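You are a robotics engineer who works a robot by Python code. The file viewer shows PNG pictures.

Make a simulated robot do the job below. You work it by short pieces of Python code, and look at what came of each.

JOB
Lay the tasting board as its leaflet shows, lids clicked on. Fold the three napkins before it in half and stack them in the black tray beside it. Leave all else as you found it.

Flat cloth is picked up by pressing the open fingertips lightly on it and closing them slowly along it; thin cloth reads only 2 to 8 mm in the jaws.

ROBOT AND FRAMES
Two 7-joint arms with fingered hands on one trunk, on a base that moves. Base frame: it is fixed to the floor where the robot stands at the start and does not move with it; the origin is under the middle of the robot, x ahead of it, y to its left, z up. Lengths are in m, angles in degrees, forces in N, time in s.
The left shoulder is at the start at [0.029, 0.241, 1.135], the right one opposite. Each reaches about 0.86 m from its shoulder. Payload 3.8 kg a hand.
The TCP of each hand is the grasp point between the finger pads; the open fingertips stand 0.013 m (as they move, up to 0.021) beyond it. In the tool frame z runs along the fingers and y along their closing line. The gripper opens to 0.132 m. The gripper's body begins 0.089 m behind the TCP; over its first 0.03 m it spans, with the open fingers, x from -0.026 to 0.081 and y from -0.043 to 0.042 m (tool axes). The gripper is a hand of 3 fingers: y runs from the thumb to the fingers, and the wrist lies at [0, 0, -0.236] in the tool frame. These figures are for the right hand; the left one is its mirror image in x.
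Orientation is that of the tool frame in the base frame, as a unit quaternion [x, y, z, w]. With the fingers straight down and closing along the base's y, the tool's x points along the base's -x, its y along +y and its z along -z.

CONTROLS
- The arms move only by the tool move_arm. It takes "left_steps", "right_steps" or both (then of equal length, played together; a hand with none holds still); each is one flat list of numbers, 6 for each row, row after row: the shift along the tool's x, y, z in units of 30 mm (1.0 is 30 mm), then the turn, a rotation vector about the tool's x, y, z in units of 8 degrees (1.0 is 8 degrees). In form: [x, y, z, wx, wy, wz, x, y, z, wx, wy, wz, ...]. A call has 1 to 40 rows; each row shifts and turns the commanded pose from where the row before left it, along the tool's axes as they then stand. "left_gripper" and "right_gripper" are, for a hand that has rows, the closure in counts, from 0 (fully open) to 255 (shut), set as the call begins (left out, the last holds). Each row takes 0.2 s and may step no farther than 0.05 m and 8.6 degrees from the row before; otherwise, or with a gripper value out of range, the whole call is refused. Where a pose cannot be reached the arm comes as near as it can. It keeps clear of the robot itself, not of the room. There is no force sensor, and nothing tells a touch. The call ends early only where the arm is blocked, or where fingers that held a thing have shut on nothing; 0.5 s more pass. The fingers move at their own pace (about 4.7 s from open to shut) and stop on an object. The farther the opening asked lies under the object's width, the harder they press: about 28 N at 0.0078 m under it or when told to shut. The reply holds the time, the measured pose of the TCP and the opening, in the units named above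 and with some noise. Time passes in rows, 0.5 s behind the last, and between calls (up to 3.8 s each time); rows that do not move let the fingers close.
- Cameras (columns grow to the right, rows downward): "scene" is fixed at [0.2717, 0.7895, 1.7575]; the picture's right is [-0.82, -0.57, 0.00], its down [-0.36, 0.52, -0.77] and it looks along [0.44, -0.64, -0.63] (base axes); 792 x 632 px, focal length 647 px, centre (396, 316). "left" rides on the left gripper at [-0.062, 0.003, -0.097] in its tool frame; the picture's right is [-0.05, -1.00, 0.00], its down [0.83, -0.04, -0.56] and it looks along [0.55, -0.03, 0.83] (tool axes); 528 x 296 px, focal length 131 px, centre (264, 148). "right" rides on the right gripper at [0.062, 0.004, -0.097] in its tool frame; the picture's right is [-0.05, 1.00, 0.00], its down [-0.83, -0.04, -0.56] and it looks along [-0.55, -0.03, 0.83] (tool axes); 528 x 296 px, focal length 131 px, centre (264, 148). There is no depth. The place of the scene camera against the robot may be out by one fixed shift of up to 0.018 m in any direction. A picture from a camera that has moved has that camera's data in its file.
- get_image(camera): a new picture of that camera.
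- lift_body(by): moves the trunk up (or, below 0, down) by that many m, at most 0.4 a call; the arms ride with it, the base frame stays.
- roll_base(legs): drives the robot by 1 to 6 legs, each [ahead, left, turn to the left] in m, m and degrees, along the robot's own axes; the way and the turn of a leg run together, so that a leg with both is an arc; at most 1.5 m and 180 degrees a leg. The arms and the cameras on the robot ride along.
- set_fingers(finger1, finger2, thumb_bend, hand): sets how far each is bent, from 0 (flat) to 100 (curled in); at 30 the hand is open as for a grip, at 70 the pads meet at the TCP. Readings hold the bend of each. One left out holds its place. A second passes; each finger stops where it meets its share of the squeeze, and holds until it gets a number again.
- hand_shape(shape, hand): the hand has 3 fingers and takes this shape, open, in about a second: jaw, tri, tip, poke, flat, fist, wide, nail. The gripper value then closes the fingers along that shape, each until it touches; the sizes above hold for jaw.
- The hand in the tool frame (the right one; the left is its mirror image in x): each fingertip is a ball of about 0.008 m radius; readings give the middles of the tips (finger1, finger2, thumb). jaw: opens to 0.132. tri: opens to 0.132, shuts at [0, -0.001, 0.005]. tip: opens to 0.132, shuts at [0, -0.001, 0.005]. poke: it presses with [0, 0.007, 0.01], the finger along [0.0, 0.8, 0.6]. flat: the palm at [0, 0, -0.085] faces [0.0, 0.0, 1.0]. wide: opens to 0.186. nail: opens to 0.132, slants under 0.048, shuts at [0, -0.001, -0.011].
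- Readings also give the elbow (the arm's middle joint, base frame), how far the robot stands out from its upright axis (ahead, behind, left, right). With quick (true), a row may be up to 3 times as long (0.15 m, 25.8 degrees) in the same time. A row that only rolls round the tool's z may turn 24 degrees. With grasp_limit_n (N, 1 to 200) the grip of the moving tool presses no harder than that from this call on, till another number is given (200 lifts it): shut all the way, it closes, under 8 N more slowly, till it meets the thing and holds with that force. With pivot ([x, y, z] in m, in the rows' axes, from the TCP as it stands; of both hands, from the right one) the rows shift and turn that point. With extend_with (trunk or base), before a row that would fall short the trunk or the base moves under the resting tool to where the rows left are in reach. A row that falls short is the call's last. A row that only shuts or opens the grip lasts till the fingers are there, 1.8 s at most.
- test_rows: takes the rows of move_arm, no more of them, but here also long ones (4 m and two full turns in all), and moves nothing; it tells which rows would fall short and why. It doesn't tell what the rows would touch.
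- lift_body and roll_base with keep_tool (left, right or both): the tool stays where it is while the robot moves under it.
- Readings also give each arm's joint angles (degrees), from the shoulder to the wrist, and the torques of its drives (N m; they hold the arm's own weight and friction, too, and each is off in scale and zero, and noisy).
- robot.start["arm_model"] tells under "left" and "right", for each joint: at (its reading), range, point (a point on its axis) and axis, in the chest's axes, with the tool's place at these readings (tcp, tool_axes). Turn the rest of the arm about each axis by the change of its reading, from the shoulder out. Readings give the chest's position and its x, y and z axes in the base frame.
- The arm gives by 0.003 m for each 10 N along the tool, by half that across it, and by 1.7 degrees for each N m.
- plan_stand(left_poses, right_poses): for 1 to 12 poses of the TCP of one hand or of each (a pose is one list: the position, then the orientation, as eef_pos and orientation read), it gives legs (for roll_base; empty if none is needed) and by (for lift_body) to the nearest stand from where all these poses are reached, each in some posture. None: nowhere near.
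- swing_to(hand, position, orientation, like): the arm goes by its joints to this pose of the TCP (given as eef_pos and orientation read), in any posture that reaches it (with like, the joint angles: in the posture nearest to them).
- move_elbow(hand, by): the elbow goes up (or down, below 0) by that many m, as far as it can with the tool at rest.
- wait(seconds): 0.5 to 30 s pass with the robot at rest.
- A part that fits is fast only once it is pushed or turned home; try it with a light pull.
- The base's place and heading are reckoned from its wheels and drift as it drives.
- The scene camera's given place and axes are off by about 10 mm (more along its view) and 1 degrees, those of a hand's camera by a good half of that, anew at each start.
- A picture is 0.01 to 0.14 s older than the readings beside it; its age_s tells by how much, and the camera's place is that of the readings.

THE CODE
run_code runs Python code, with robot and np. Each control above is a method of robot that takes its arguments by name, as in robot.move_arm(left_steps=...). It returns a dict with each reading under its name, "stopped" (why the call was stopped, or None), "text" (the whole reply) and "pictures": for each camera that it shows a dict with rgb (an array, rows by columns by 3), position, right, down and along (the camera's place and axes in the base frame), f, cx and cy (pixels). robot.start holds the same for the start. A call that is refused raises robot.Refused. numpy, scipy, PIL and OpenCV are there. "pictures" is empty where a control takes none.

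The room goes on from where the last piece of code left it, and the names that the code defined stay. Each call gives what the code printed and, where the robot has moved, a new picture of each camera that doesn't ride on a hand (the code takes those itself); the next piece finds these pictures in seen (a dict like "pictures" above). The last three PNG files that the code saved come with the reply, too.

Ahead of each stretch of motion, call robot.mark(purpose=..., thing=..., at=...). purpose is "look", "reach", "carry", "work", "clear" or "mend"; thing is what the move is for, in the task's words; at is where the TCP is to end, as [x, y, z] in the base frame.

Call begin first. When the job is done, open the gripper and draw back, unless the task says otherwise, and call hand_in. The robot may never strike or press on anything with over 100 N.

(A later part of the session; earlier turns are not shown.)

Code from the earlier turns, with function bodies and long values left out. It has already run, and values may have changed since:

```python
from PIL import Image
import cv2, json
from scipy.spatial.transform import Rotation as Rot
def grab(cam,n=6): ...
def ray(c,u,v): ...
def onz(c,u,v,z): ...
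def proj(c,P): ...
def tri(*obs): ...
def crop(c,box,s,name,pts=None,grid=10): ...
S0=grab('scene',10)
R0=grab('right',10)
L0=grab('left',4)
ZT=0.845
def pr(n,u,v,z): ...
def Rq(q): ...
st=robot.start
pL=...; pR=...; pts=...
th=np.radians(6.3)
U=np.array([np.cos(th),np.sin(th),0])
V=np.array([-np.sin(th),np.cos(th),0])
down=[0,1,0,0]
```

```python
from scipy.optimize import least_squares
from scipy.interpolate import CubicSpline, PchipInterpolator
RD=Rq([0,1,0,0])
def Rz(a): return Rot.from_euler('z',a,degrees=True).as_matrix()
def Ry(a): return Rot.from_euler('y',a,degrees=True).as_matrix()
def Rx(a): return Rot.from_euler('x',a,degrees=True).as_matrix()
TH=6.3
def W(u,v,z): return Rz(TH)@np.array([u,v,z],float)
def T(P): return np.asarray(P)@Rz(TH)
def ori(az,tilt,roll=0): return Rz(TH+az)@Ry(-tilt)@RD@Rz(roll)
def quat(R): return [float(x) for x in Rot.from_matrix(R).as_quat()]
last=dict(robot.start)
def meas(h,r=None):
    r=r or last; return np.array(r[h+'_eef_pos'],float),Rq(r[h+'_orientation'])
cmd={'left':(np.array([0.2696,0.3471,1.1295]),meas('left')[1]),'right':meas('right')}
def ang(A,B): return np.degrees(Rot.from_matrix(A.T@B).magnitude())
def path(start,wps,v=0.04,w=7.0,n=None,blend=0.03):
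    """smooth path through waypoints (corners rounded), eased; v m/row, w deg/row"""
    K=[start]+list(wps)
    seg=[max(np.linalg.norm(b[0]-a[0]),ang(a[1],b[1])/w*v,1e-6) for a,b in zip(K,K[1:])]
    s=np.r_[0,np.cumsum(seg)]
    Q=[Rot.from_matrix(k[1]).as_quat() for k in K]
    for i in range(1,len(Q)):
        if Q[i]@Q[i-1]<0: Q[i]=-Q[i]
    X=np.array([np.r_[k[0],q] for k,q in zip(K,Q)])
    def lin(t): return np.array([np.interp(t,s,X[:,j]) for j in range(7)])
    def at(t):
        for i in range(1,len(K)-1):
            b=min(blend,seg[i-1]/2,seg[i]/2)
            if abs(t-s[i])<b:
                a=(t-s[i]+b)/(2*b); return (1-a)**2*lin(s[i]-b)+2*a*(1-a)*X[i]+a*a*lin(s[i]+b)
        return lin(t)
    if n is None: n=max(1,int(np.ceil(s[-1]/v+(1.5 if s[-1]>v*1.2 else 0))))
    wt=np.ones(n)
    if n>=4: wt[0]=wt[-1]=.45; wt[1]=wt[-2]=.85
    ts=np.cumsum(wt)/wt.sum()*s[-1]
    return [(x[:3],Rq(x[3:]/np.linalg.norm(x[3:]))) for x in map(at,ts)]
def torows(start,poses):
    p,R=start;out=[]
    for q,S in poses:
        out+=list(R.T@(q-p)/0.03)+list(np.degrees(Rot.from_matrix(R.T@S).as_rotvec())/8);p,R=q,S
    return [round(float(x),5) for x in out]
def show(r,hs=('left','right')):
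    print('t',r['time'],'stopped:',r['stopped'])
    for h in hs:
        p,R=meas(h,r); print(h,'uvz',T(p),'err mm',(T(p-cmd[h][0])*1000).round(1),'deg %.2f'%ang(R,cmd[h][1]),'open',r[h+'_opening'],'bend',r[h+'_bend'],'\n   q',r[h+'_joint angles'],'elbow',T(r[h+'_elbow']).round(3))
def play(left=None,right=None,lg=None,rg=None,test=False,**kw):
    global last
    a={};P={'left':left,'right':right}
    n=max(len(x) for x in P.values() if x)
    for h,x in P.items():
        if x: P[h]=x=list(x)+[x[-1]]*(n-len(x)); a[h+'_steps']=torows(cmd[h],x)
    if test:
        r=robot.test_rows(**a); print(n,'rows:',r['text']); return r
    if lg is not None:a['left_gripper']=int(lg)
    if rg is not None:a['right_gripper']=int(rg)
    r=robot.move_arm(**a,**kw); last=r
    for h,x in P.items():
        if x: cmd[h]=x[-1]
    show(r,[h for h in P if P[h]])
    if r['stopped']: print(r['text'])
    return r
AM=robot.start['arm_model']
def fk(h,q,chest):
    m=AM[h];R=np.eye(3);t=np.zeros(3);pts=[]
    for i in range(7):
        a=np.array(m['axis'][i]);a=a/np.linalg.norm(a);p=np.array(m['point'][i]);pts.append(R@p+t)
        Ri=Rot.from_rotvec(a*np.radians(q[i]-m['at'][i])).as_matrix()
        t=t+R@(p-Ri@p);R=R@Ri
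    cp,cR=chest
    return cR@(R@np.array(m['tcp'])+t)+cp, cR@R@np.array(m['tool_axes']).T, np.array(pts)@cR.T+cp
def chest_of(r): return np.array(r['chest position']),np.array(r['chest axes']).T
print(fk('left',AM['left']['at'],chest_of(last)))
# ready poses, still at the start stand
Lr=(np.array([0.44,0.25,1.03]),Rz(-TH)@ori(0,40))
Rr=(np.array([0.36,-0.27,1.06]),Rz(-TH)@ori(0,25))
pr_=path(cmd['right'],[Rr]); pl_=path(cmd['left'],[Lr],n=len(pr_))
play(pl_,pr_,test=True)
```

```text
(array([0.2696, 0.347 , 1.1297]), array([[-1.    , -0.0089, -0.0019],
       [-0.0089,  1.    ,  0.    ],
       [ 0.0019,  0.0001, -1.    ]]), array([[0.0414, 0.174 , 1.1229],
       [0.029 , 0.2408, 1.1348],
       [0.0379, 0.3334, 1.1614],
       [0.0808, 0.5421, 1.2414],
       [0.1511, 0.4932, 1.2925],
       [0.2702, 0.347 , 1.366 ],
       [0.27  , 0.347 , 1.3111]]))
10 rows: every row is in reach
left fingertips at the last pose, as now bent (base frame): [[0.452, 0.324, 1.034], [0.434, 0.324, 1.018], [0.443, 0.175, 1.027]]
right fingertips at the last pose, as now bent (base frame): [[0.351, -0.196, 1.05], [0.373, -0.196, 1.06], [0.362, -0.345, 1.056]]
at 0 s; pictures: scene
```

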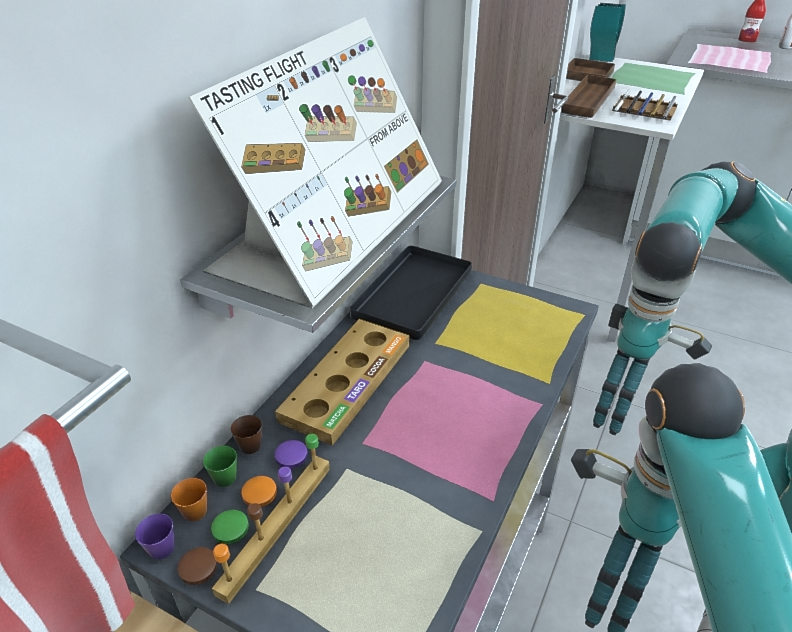

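```python
VIEWS={}
def snap(name,cams=('scene','left'),n=6):
    d={c:grab(c,n) for c in cams}; d['r']={k:v for k,v in last.items() if k!='pictures'}; d['cmd']=dict(cmd); VIEWS[name]=d; return d
VIEWS['v0']={'scene':S0,'left':L0,'right':R0,'r':{k:v for k,v in robot.start.items() if k!='pictures'},'cmd':dict(cmd)}
robot.mark(purpose='reach',thing='cups',at=[float(x) for x in Lr[0]])
r=play(pl_,pr_,lg=115)
print(r['text'])
d=snap('v1',('scene','left','right'))
crop(d['left'],(0,0,528,296),2.8,'a.png',grid=20);crop(d['right'],(0,0,528,296),2.8,'b.png',grid=20)
```

```text
t 2.9 stopped: None
left uvz [0.4641 0.1999 1.0302] err mm [-0.6 -0.3  0.2] deg 0.26 open 0.075 bend [48.0, 48.0, 47.0] 
   q [-45.9, 120.6, 80.1, 139.6, -109.1, 68.7, -10.2] elbow [0.211 0.494 1.254]
right uvz [ 0.3287 -0.3087  1.0605] err mm [ 0.5 -0.9  0.5] deg 0.37 open 0.132 bend [30.0, 30.0, 30.0] 
   q [63.8, 83.0, 0.2, 143.6, 98.2, -109.1, -17.0] elbow [ 0.145 -0.549  1.136]
time: 2.9
left_eef_pos: [0.4394, 0.2496, 1.0302]
left_orientation: [0.001, 0.94, 0.0, 0.34]
left_opening: 0.075
left_shape: jaw
left_bend: [48.0, 48.0, 47.0]
left_fingertips: [[-0.0116, 0.0442, 0.0058], [0.0115, 0.0436, 0.0063], [0.0, -0.0465, 0.0045]]
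left_joint angles: [-45.9, 120.6, 80.1, 139.6, -109.1, 68.7, -10.2]
left_joint torques: [5.22, 0.46, 4.08, -1.58, -0.46, -0.12, 0.0]
left_elbow: [0.1552, 0.514, 1.254]
right_eef_pos: [0.3606, -0.2708, 1.0605]
right_orientation: [0.0, 0.977, 0.002, 0.214]
right_opening: 0.132
right_shape: jaw
right_bend: [30.0, 30.0, 30.0]
right_fingertips: [[0.0115, 0.0734, 0.0051], [-0.0124, 0.0743, 0.0046], [0.0, -0.0752, 0.0034]]
right_joint angles: [63.8, 83.0, 0.2, 143.6, 98.2, -109.1, -17.0]
right_joint torques: [9.26, 8.39, 1.15, -2.38, -0.46, 0.54, -0.41]
right_elbow: [0.2049, -0.5301, 1.136]
left joints allow a turn about the tool's z of: [160.0, -180.0]
right joints allow a turn about the tool's z of: [190.0, -150.0]
trunk travel left (down, up): [-0.426, 0.055]
robot x, y, heading: [-0.002, -0.0005, 0.1]
stands out: [0.47, 0.28, 0.58, 0.6]
chest position: [0.0222, 0.0, 1.1299]
chest axes: [[0.941, 0.0, -0.3383], [0.0, 1.0, 0.0001], [0.3383, -0.0001, 0.941]]
at 3 s; pictures: scene, a.png, b.png
```

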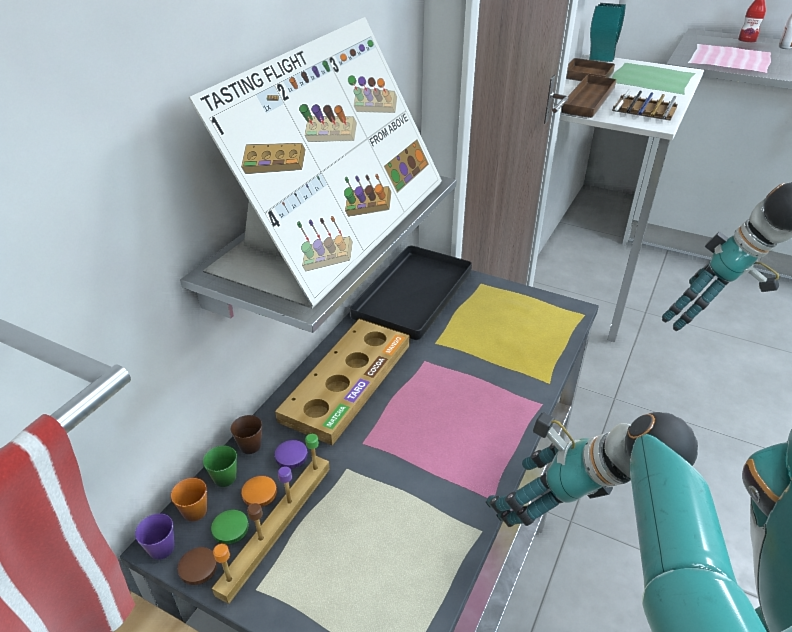

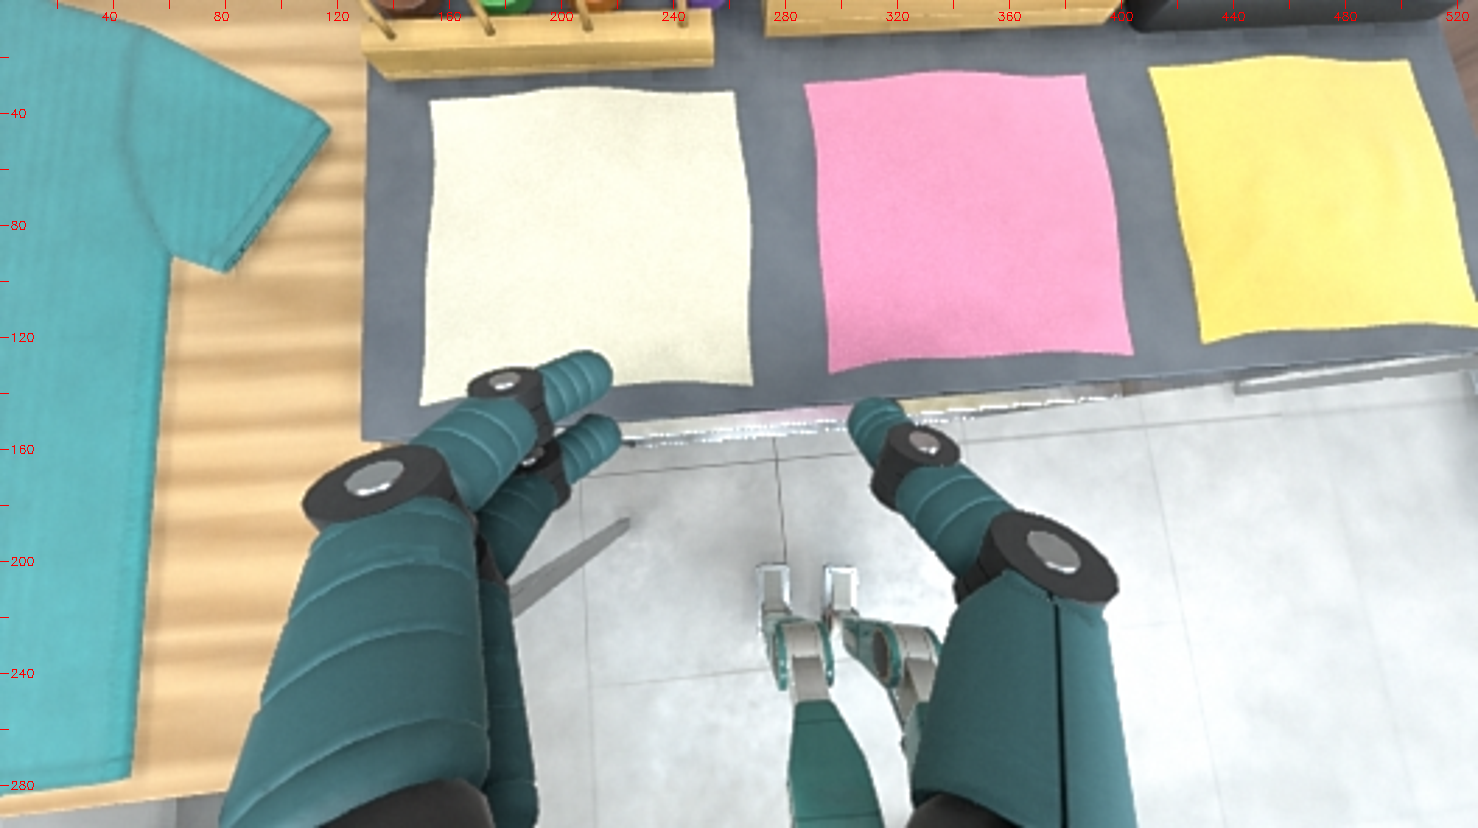

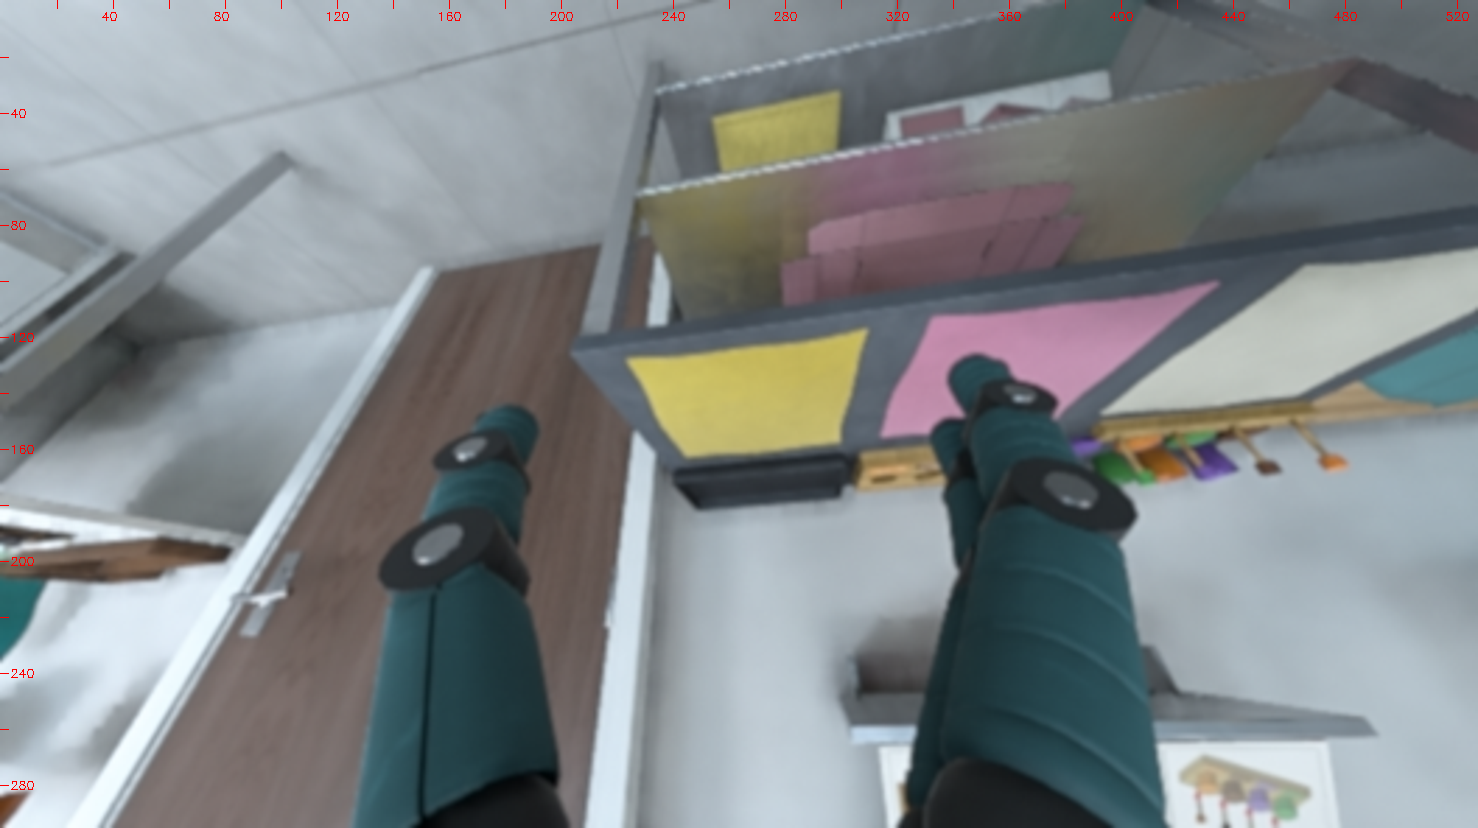

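```python
from scipy import ndimage as ndi
def tiles(items,name,r=10,s=10,cols=6):
    """items: (label,cam,u,v)"""
    out=[]
    for lab,c,u,v in items:
        n=2*r*s
        M=np.array([[1/s,0,u-r+.5/s],[0,1/s,v-r+.5/s]])
        a=cv2.warpAffine(c['rgb'],M,(n,n),flags=cv2.INTER_CUBIC|cv2.WARP_INVERSE_MAP)
        cv2.drawMarker(a,(n//2,n//2),(255,0,0),cv2.MARKER_CROSS,7,1)
        cv2.putText(a,lab,(2,12),0,.42,(255,0,0),1); cv2.putText(a,'%.1f %.1f'%(u,v),(2,n-4),0,.42,(255,0,0),1)
        out.append(cv2.copyMakeBorder(a,1,1,1,1,cv2.BORDER_CONSTANT))
    while len(out)%cols: out.append(np.zeros_like(out[0]))
    Image.fromarray(np.vstack([np.hstack(out[i:i+cols]) for i in range(0,len(out),cols)])).save(name)
def corner(c,u,v,r=11,rin=2.5):
    s=8;uv=np.array([u,v],float)
    for it in range(2):
        n=2*(r+2)*s;o=uv-(r+2)+.5/s
        a=cv2.warpAffine(c['rgb'].astype(np.float32),np.array([[1/s,0,o[0]],[0,1/s,o[1]]]),(n,n),flags=cv2.INTER_LINEAR|cv2.WARP_INVERSE_MAP,borderMode=cv2.BORDER_REPLICATE)
        g=a[...,0]; lo=np.median(g); hi=np.percentile(g,95)
        cs,_=cv2.findContours((g>(lo+hi)/2).astype(np.uint8),cv2.RETR_LIST,cv2.CHAIN_APPROX_NONE)
        cs=[k[:,0]/s+o for k in cs]; k=min(cs,key=lambda k:np.linalg.norm(k-uv,axis=1).min())
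        d=np.linalg.norm(k-uv,axis=1);i=d.argmin();k=np.roll(k,-i,0);d=np.roll(d,-i)
        A=[];b=[]
        for kk,dd in ((k,d),(k[::-1],d[::-1])):
            e=np.argmax(dd>r);p=kk[:e][dd[:e]>rin+d[0]*.5]
            m=p.mean(0);nn=np.linalg.svd(p-m)[2][1];A.append(nn);b.append(nn@m)
        uv=np.linalg.solve(A,b)
    return uv
OBS=[]  # (view, cam, point name, u, v, sigma)
raw={('v0','scene'):dict(yFR=(480,283.5),yNR=(584,314.5),yNL=(549.5,383),yFL=(434.5,343),pFR=(424,360.5),pNR=(542,404),pNL=(493.5,500),pFL=(362,443),cFR=(346,469),cFL=(256,590),cNR=(481,532)),
('v0','right'):dict(yNR=(131,163),yNL=(204,153.5),yFL=(228,202),pNR=(222.5,149.5),pNL=(306,139),pFL=(304,194),pFR=(241.5,200),cNR=(327,134),cNL=(426,121.5),cFR=(319,192)),
('v1','left'):dict(cFL=(153,35.5),cFR=(262,32),cNR=(268.5,137),cNL=(149.5,144.5),pFL=(287,29.5),pFR=(387,26.5),pNR=(404,126),pNL=(296,132.5),yFL=(409.5,24),yFR=(502.5,21),yNL=(429,122)),
('v1','right'):dict(yNR=(223,128),yNL=(309.5,117),yFL=(299.5,157.5),yFR=(243.5,163),pNR=(332,112.5),pNL=(436,100),pFR=(314,156),cFR=(392,147.5))}
it=[]
for (vw,cam),dd in raw.items():
    for n,(u,v) in dd.items():
        try: uv=corner(VIEWS[vw][cam],u,v,r=9)
        except Exception as e: print(vw,cam,n,e); continue
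        if np.linalg.norm(uv-(u,v))>2: print('far',vw,cam,n,uv); continue
        OBS.append((vw,cam,n,uv[0],uv[1],0.4)); it.append((vw+cam[0]+' '+n,VIEWS[vw][cam],*uv))
tiles(it,'a.png',r=8,s=10,cols=8)
crop(VIEWS['v1']['right'],(290,220,500,296),7,'b.png')
crop(VIEWS['v1']['scene'],(470,400,640,550),8,'c.png',proj(S0,np.array(last['left_fingertips'])@meas('left')[1].T+meas('left')[0]))
```

```text
far v1 right pNL [438.3588  98.9448]
at 3 s; pictures: a.png, b.png, c.png
```

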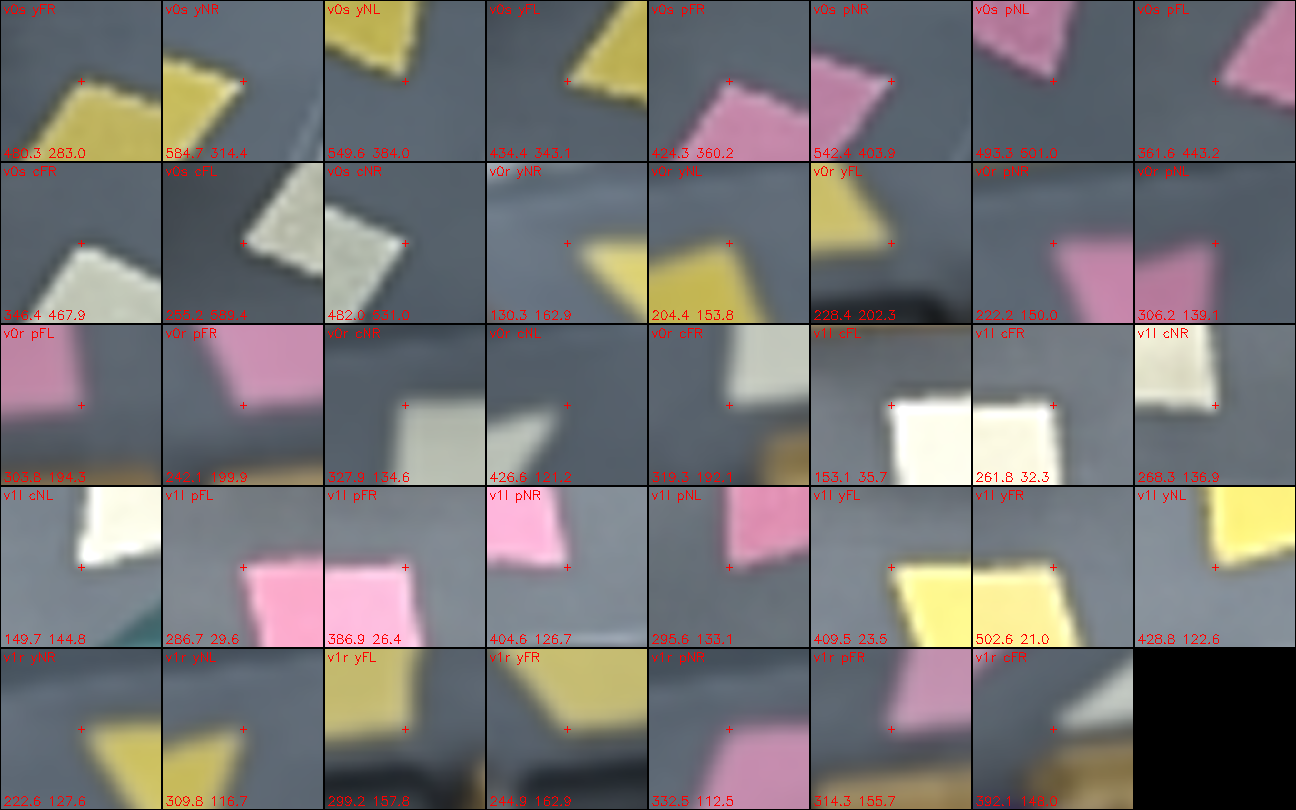

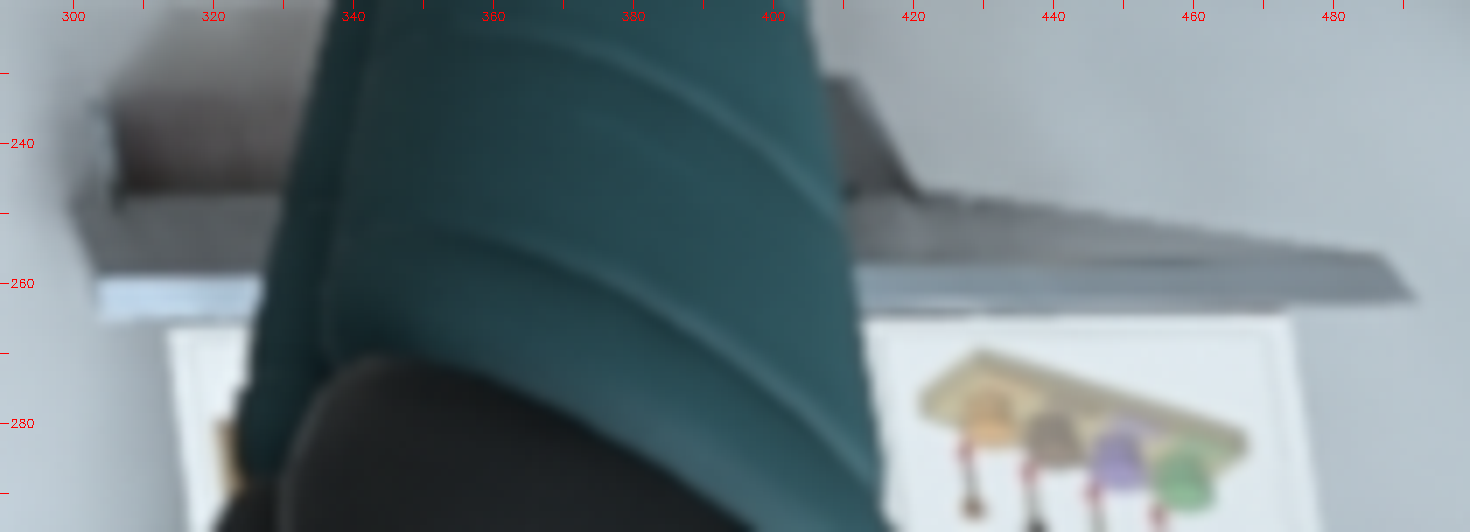

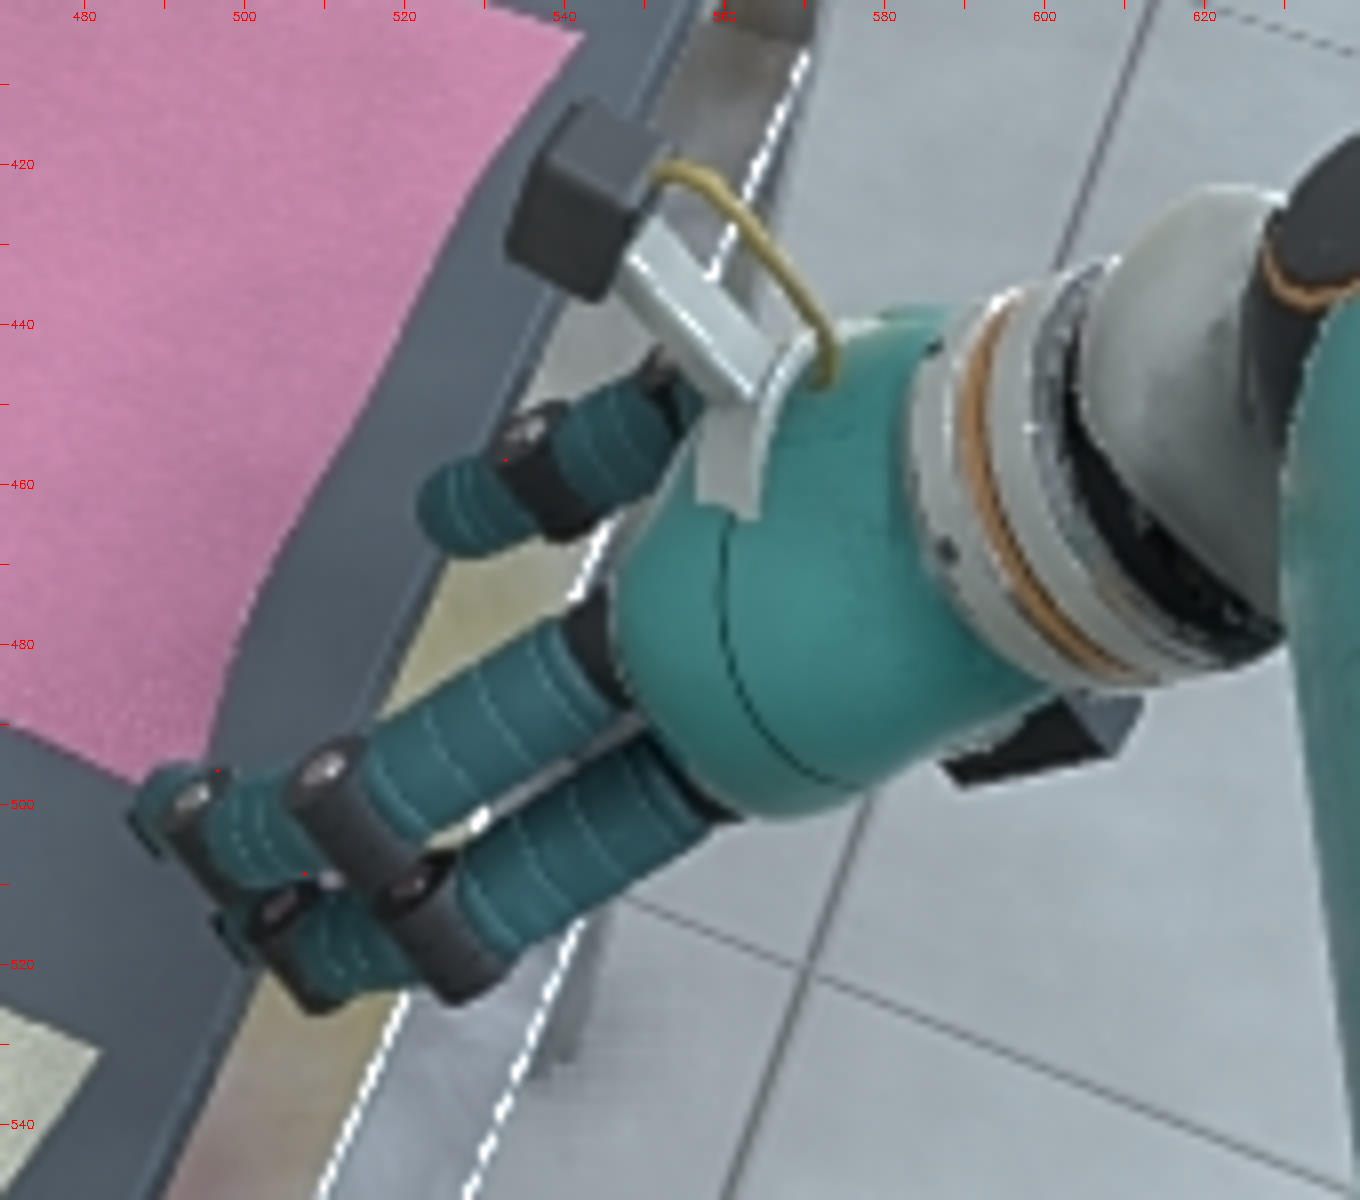

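```python
OBS+= [('v0','scene','shNLt',312.3,324,.7),('v0','scene','shNLb',312,332,.7),('v0','scene','shNRt',455.5,180,.7),('v0','scene','shFLt',180,279.5,.7),
 ('v1','right','shNLt',493,262.3,.7),('v1','right','shNLb',487,256,.7),('v1','right','shNRt',304,265.3,.7),
 ('v0','scene','tabNR',598,304.5,.7),('v0','right','tabNR',115,161,.8),('v1','right','tabNR',203,126,.8)]
OBS=[o for o in OBS if o[2]!='shFLt']
# fingertips seen by the scene camera: (view, hand, index, u, v)
TIPS=[('v0','right',0,614,428,1.5),('v0','right',1,597.5,421,1.5),('v0','left',0,592,617,1.5),('v1','left',2,527.5,463.5,1.5)]
# mounts, as told
MOUNT={}
for h in ('left','right'):
    ps=[];Rs=[]
    for vw in ('v0','v1'):
        c=VIEWS[vw][h];p,R=meas(h,VIEWS[vw]['r'])
        ps.append(R.T@(c['position']-p));Rs.append(R.T@np.array([c['right'],c['down'],c['along']]).T)
    print(h,ps,Rs[0],Rs[1],sep='\n')
```

```text
left
[array([-0.0629,  0.0029, -0.0973]), array([-0.0626,  0.0032, -0.0971])]
[[-0.0529  0.8301  0.5552]
 [-0.9987 -0.0443 -0.029 ]
 [ 0.0005 -0.5558  0.8313]]
[[-0.0527  0.8299  0.5553]
 [-0.9986 -0.0446 -0.0281]
 [ 0.0015 -0.5561  0.8311]]
right
[array([ 0.062 ,  0.0034, -0.0989]), array([ 0.0615,  0.0035, -0.0987])]
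[[-0.0519 -0.8309 -0.5541]
 [ 0.9987 -0.0438 -0.0278]
 [-0.0013 -0.5548  0.832 ]]
[[-0.0529 -0.8308 -0.5539]
 [ 0.9987 -0.0444 -0.0289]
 [-0.0007 -0.5547  0.8321]]
at 3 s; pictures: none, as the robot has not moved
```

```python
g=[robot.get_image(camera='left') for _ in range(5)]
print(g[0].keys())
for x in g: q=x['pictures']['left'];print(q['position'],q['right'],q['along'],q['age_s'])
print(np.std([x['pictures']['left']['rgb'].astype(float) for x in g],0).mean())
d=VIEWS['v1'];c=d['left']
p,R=meas('left',d['r']);print(p,quat(R))
crop(c,(90,100,430,260),4.2,'a.png',proj(c,np.array(d['r']['left_fingertips'])@R.T+p))
```

```text
dict_keys(['stopped', 'text', 'taken', 'pictures'])
[0.4254 0.2527 1.1449] [ 0.0396 -0.9987  0.0319] [ 0.1048 -0.0276 -0.9941] 0.048
[0.4254 0.2527 1.1449] [ 0.0396 -0.9987  0.0319] [ 0.1048 -0.0276 -0.9941] 0.048
[0.4254 0.2527 1.1449] [ 0.0396 -0.9987  0.0319] [ 0.1048 -0.0276 -0.9941] 0.048
[0.4254 0.2527 1.1449] [ 0.0396 -0.9987  0.0319] [ 0.1048 -0.0276 -0.9941] 0.048
[0.4254 0.2527 1.1449] [ 0.0396 -0.9987  0.0319] [ 0.1048 -0.0276 -0.9941] 0.048
3.068571737681293
[0.4394 0.2496 1.0302] [0.0010003997395598874, 0.940375755186294, 0.0, 0.3401359114503617]
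at 3 s; pictures: a.png
```

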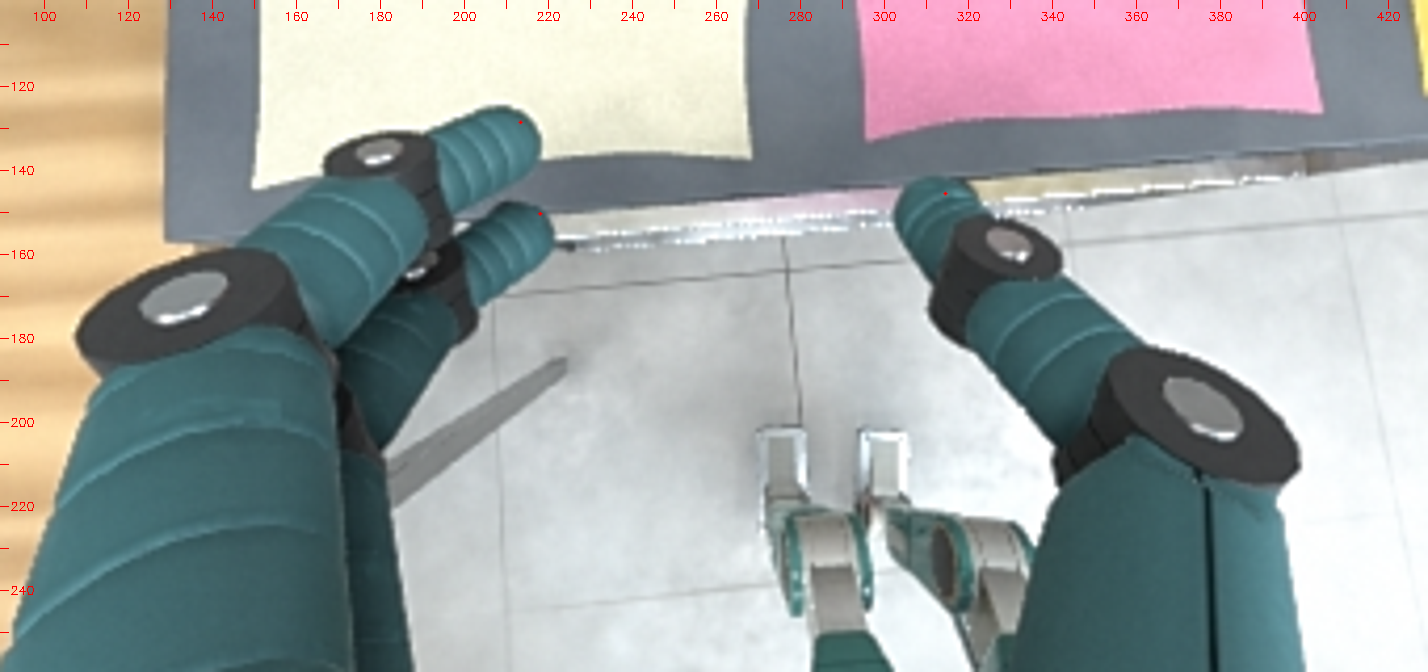

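```python
def camR(c): 
    M=np.array([c['right'],c['down'],c['along']]).T; u,_,vt=np.linalg.svd(M); return u@vt
def orth(M): u,_,vt=np.linalg.svd(M); return u@vt
MOUNT={'left':(np.array([-0.0627,0.003,-0.0972]),orth(np.array([[-0.0528,0.83,0.5553],[-0.9986,-0.0445,-0.0285],[0.001,-0.556,0.8312]]))),
       'right':(np.array([0.0618,0.0035,-0.0988]),orth(np.array([[-0.0524,-0.8308,-0.554],[0.9987,-0.0441,-0.0283],[-0.001,-0.5548,0.832]])))}
def mk(p,R,c): return dict(position=p,right=R[:,0],down=R[:,1],along=R[:,2],f=c['f'],cx=c['cx'],cy=c['cy'],rgb=c['rgb'])
def ev(w): return Rot.from_rotvec(np.radians(w)).as_matrix()
def toolpose(c,h):
    R=camR(c)@MOUNT[h][1].T; return c['position']-R@MOUNT[h][0],R
STAND={'v0':0,'v1':0}; REF=0
# hand camera sees own fingertip: (view, hand, idx, u, v, sig)
HT=[('v1','left',0,209,134,2),('v1','left',1,213,155.5,2),('v1','left',2,312,151,2)]
PLANES={'nap':[a+b for a in 'ypc' for b in ('NR','NL','FR','FL')]+['tabNR']}
CAL={}
def BA(verbose=True,extra=None):
    names=sorted({o[2] for o in OBS}); hv=sorted({(o[0],o[1]) for o in OBS if o[1]!='scene'}|{(t[0],t[1]) for t in TIPS})
    stands=sorted(set(STAND.values())-{REF})
    blocks=[('scene',6),('left',6),('right',6)]+[(('v',)+k,6) for k in hv]+[(('s',s),3) for s in stands]+[(('p',n),3) for n in names]+[(('z',k),1) for k in PLANES]
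    idx={};i=0
    for k,n in blocks: idx[k]=slice(i,i+n);i+=n
    x0=np.zeros(i)
    TP={k:(toolpose(VIEWS[k[0]][k[1]],k[1]) if k[1] in VIEWS[k[0]] else meas(k[1],VIEWS[k[0]]['r'])) for k in hv}
    SR=camR(S0)
    def tool(x,vw,h):
        p,R=TP[(vw,h)];e=x[idx[('v',vw,h)]];p=p+e[:3]/1000;R=ev(e[3:])@R
        if STAND[vw]!=REF:
            s=x[idx[('s',STAND[vw])]];c0=np.array([0.6,0,0]);p=Rz(s[2])@(p-c0)+c0+np.r_[s[:2]/1000,0];R=Rz(s[2])@R
        return p,R
    def cam(x,vw,h):
        e=x[idx[h]]
        if h=='scene': return mk(S0['position']+e[:3]/1000,SR@ev(e[3:]),S0)
        p,R=tool(x,vw,h); return mk(p+R@(MOUNT[h][0]+e[:3]/1000),R@MOUNT[h][1]@ev(e[3:]),VIEWS[vw][h])
    for n in names:
        ob=[(cam(x0,o[0],o[1]),o[3],o[4]) for o in OBS if o[2]==n]
        x0[idx[('p',n)]]=1000*(tri(*ob)[0] if len(ob)>1 else onz(*ob[0],0.86))
    for k in PLANES: x0[idx[('z',k)]]=850
    def res(x):
        C={};r=[]
        for vw,h,n,u,v,s in OBS:
            k=(vw if h!='scene' else 'v0',h)
            if k not in C: C[k]=cam(x,*k)
            r+=list((proj(C[k],x[idx[('p',n)]]/1000)-(u,v))/s)
        sc=cam(x,'v0','scene')
        for vw,h,j,u,v,s in TIPS:
            p,R=tool(x,vw,h); r+=list((proj(sc,p+R@np.array(VIEWS[vw]['r'][h+'_fingertips'][j]))-(u,v))/s)
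        for vw,h,j,u,v,s in HT:
            e=x[idx[h]];c=mk(MOUNT[h][0]+e[:3]/1000,MOUNT[h][1]@ev(e[3:]),VIEWS[vw][h])
            r+=list((proj(c,np.array(VIEWS[vw]['r'][h+'_fingertips'][j]))-(u,v))/s)
        r+=list(x[idx['scene']]/[12,12,12,.8,.8,.8])
        for h in ('left','right'): r+=list(x[idx[h]]/[4,4,4,.5,.5,.5])
        for k in hv: r+=list(x[idx[('v',)+k]]/[1.5,1.5,1.5,.2,.2,.2])
        for s in stands: r+=list(x[idx[('s',s)]]/[15,15,1.5])
        for k,l in PLANES.items():
            r+=[(x[idx[('p',n)]][2]-x[idx[('z',k)]][0])/(0.5 if n!='tabNR' else 2) for n in l if n in names]
        if extra: r+=extra({n:x[idx[('p',n)]] for n in names})
        return np.array(r)
    s=least_squares(res,x0,loss='soft_l1',f_scale=2,max_nfev=25);x=s.x
    CAL.update(scene=cam(x,'v0','scene'),P={n:x[idx[('p',n)]]/1000 for n in names},Z={k:x[idx[('z',k)]][0]/1000 for k in PLANES},
      mount={h:(MOUNT[h][0]+x[idx[h]][:3]/1000,MOUNT[h][1]@ev(x[idx[h]][3:])) for h in ('left','right')},cams={k:cam(x,*k) for k in hv if k[1] in VIEWS[k[0]]},tools={k:tool(x,*k) for k in hv})
    if verbose:
        sd=np.sqrt(np.diag(np.linalg.pinv(s.jac.T@s.jac)))
        for k,n in blocks:
            if k[0]=='p': continue
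            print(k,x[idx[k]].round(2),'+-',sd[idx[k]].round(2))
        rr=s.fun[:2*len(OBS)].reshape(-1,2);print('rms',np.sqrt((rr**2).mean()))
        for o,e in zip(OBS,rr):
            if np.abs(e).max()>2.2: print('  big',o[:3],(e*o[5]).round(1))
        print('tips',s.fun[2*len(OBS):2*len(OBS)+2*len(TIPS)+2*len(HT)].round(1))
BA()
for n,p in CAL['P'].items(): print(n,T(p))
SC=CAL['scene']
print('shelf far-left',T(onz(SC,180,279.5,CAL['P']['shNLt'][2])),'table FL',T(onz(SC,120.5,556,CAL['Z']['nap']-.001)))
```

```text
scene [-9.17  7.46  5.29  1.01  0.17  0.23] +- [4.13 3.47 5.16 0.19 0.23 0.21]
left [-2.9  -3.24  3.5   0.17  0.01  0.42] +- [1.3  1.06 1.55 0.26 0.21 0.28]
right [ 4.06  4.68  0.55 -0.18  0.55 -0.  ] +- [1.87 2.79 2.18 0.23 0.24 0.24]
('v', 'v0', 'left') [ 0.86 -0.1   0.08  0.   -0.   -0.02] +- [1.36 1.35 1.45 0.2  0.2  0.2 ]
('v', 'v0', 'right') [-1.69  1.36 -0.99 -0.25 -0.02  0.16] +- [1.17 1.3  1.29 0.2  0.17 0.17]
('v', 'v1', 'left') [ 0.37 -1.07  0.18  0.02 -0.01 -0.07] +- [1.24 1.37 1.36 0.19 0.19 0.19]
('v', 'v1', 'right') [ 0.42 -0.25  0.61  0.36 -0.02  0.01] +- [1.35 1.41 1.32 0.21 0.17 0.17]
('z', 'nap') [862.21] +- [2.53]
rms 0.450532487241456
tips [ 0.1 -0.3 -0.1 -0.4  0.4  0.3  0.1  0.2 -0.3  0.1  0.4  0.  -0.5 -0.4]
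cFL [0.764  0.4236 0.8623]
cFR [0.7622 0.1714 0.8621]
cNL [0.5092 0.4291 0.8622]
cNR [0.5078 0.1771 0.8621]
pFL [0.7666 0.1114 0.8621]
pFR [ 0.7639 -0.1397  0.8623]
pNL [0.5122 0.1163 0.8623]
pNR [ 0.5094 -0.1348  0.8623]
shNLb [0.7616 0.2278 1.2092]
shNLt [0.7598 0.2277 1.223 ]
shNRt [ 0.7643 -0.251   1.2218]
tabNR [ 0.4959 -0.4989  0.8611]
yFL [ 0.7697 -0.2003  0.862 ]
yFR [ 0.7664 -0.4509  0.8623]
yNL [ 0.5143 -0.194   0.8623]
yNR [ 0.5119 -0.4481  0.8622]
shelf far-left [0.9876 0.2311 1.223 ] table FL [0.9802 0.4767 0.8612]
at 3 s; pictures: none, as the robot has not moved
```

```python
ZT=0.861
crop(S0,(125,405,345,610),6,'a.png')
crop(S0,(265,310,420,450),8,'b.png')
def tz(u,v,z): return T(onz(SC,u,v,z)).round(4)
def height(c,u,v,P):
    # height at which pixel ray passes the vertical through P
    o,d=ray(c,u,v);t=(P[:2]-o[:2])@d[:2]/(d[:2]@d[:2]);return o+t*d
b=onz(SC,332,444.3,ZT);print(T(b),T(height(SC,331.3,433,b)))
for z in (1.2,1.25,1.3,1.35): print(z,tz(0,330,z),tz(122,374,z),tz(50,425,z))
for (u,v) in [(202,308),(229,317),(233,316)]:
    o,d=ray(SC,u,v)
    for vv in (0.17,0.19,0.21): 
        t=(vv-T(o)[1])/T(d)[1];print((u,v),T(o+t*d))
RC=CAL['cams'][('v1','right')]
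print(T(tri((SC,229,317),(RC,412,230.5))[0]))
```

```text
[0.8129 0.1379 0.861 ] [0.8124 0.1375 0.8911]
1.2 [1.1485 0.4152 1.2   ] [0.9341 0.4004 1.2   ] [0.9425 0.5018 1.2   ]
1.25 [1.0774 0.4462 1.25  ] [0.8821 0.4326 1.25  ] [0.8897 0.525  1.25  ]
1.3 [1.0063 0.4771 1.3   ] [0.8301 0.4649 1.3   ] [0.8369 0.5482 1.3   ]
1.35 [0.9352 0.508  1.35  ] [0.778  0.4971 1.35  ] [0.7841 0.5715 1.35  ]
(202, 308) [1.026  0.17   1.1154]
(202, 308) [1.0031 0.19   1.1372]
(202, 308) [0.9803 0.21   1.159 ]
(229, 317) [0.9692 0.17   1.1176]
(229, 317) [0.9483 0.19   1.1393]
(229, 317) [0.9274 0.21   1.1611]
(233, 316) [0.96   0.17   1.1231]
(233, 316) [0.9394 0.19   1.1446]
(233, 316) [0.9188 0.21   1.1662]
[0.9337 0.2041 1.1538]
at 3 s; pictures: a.png, b.png
```

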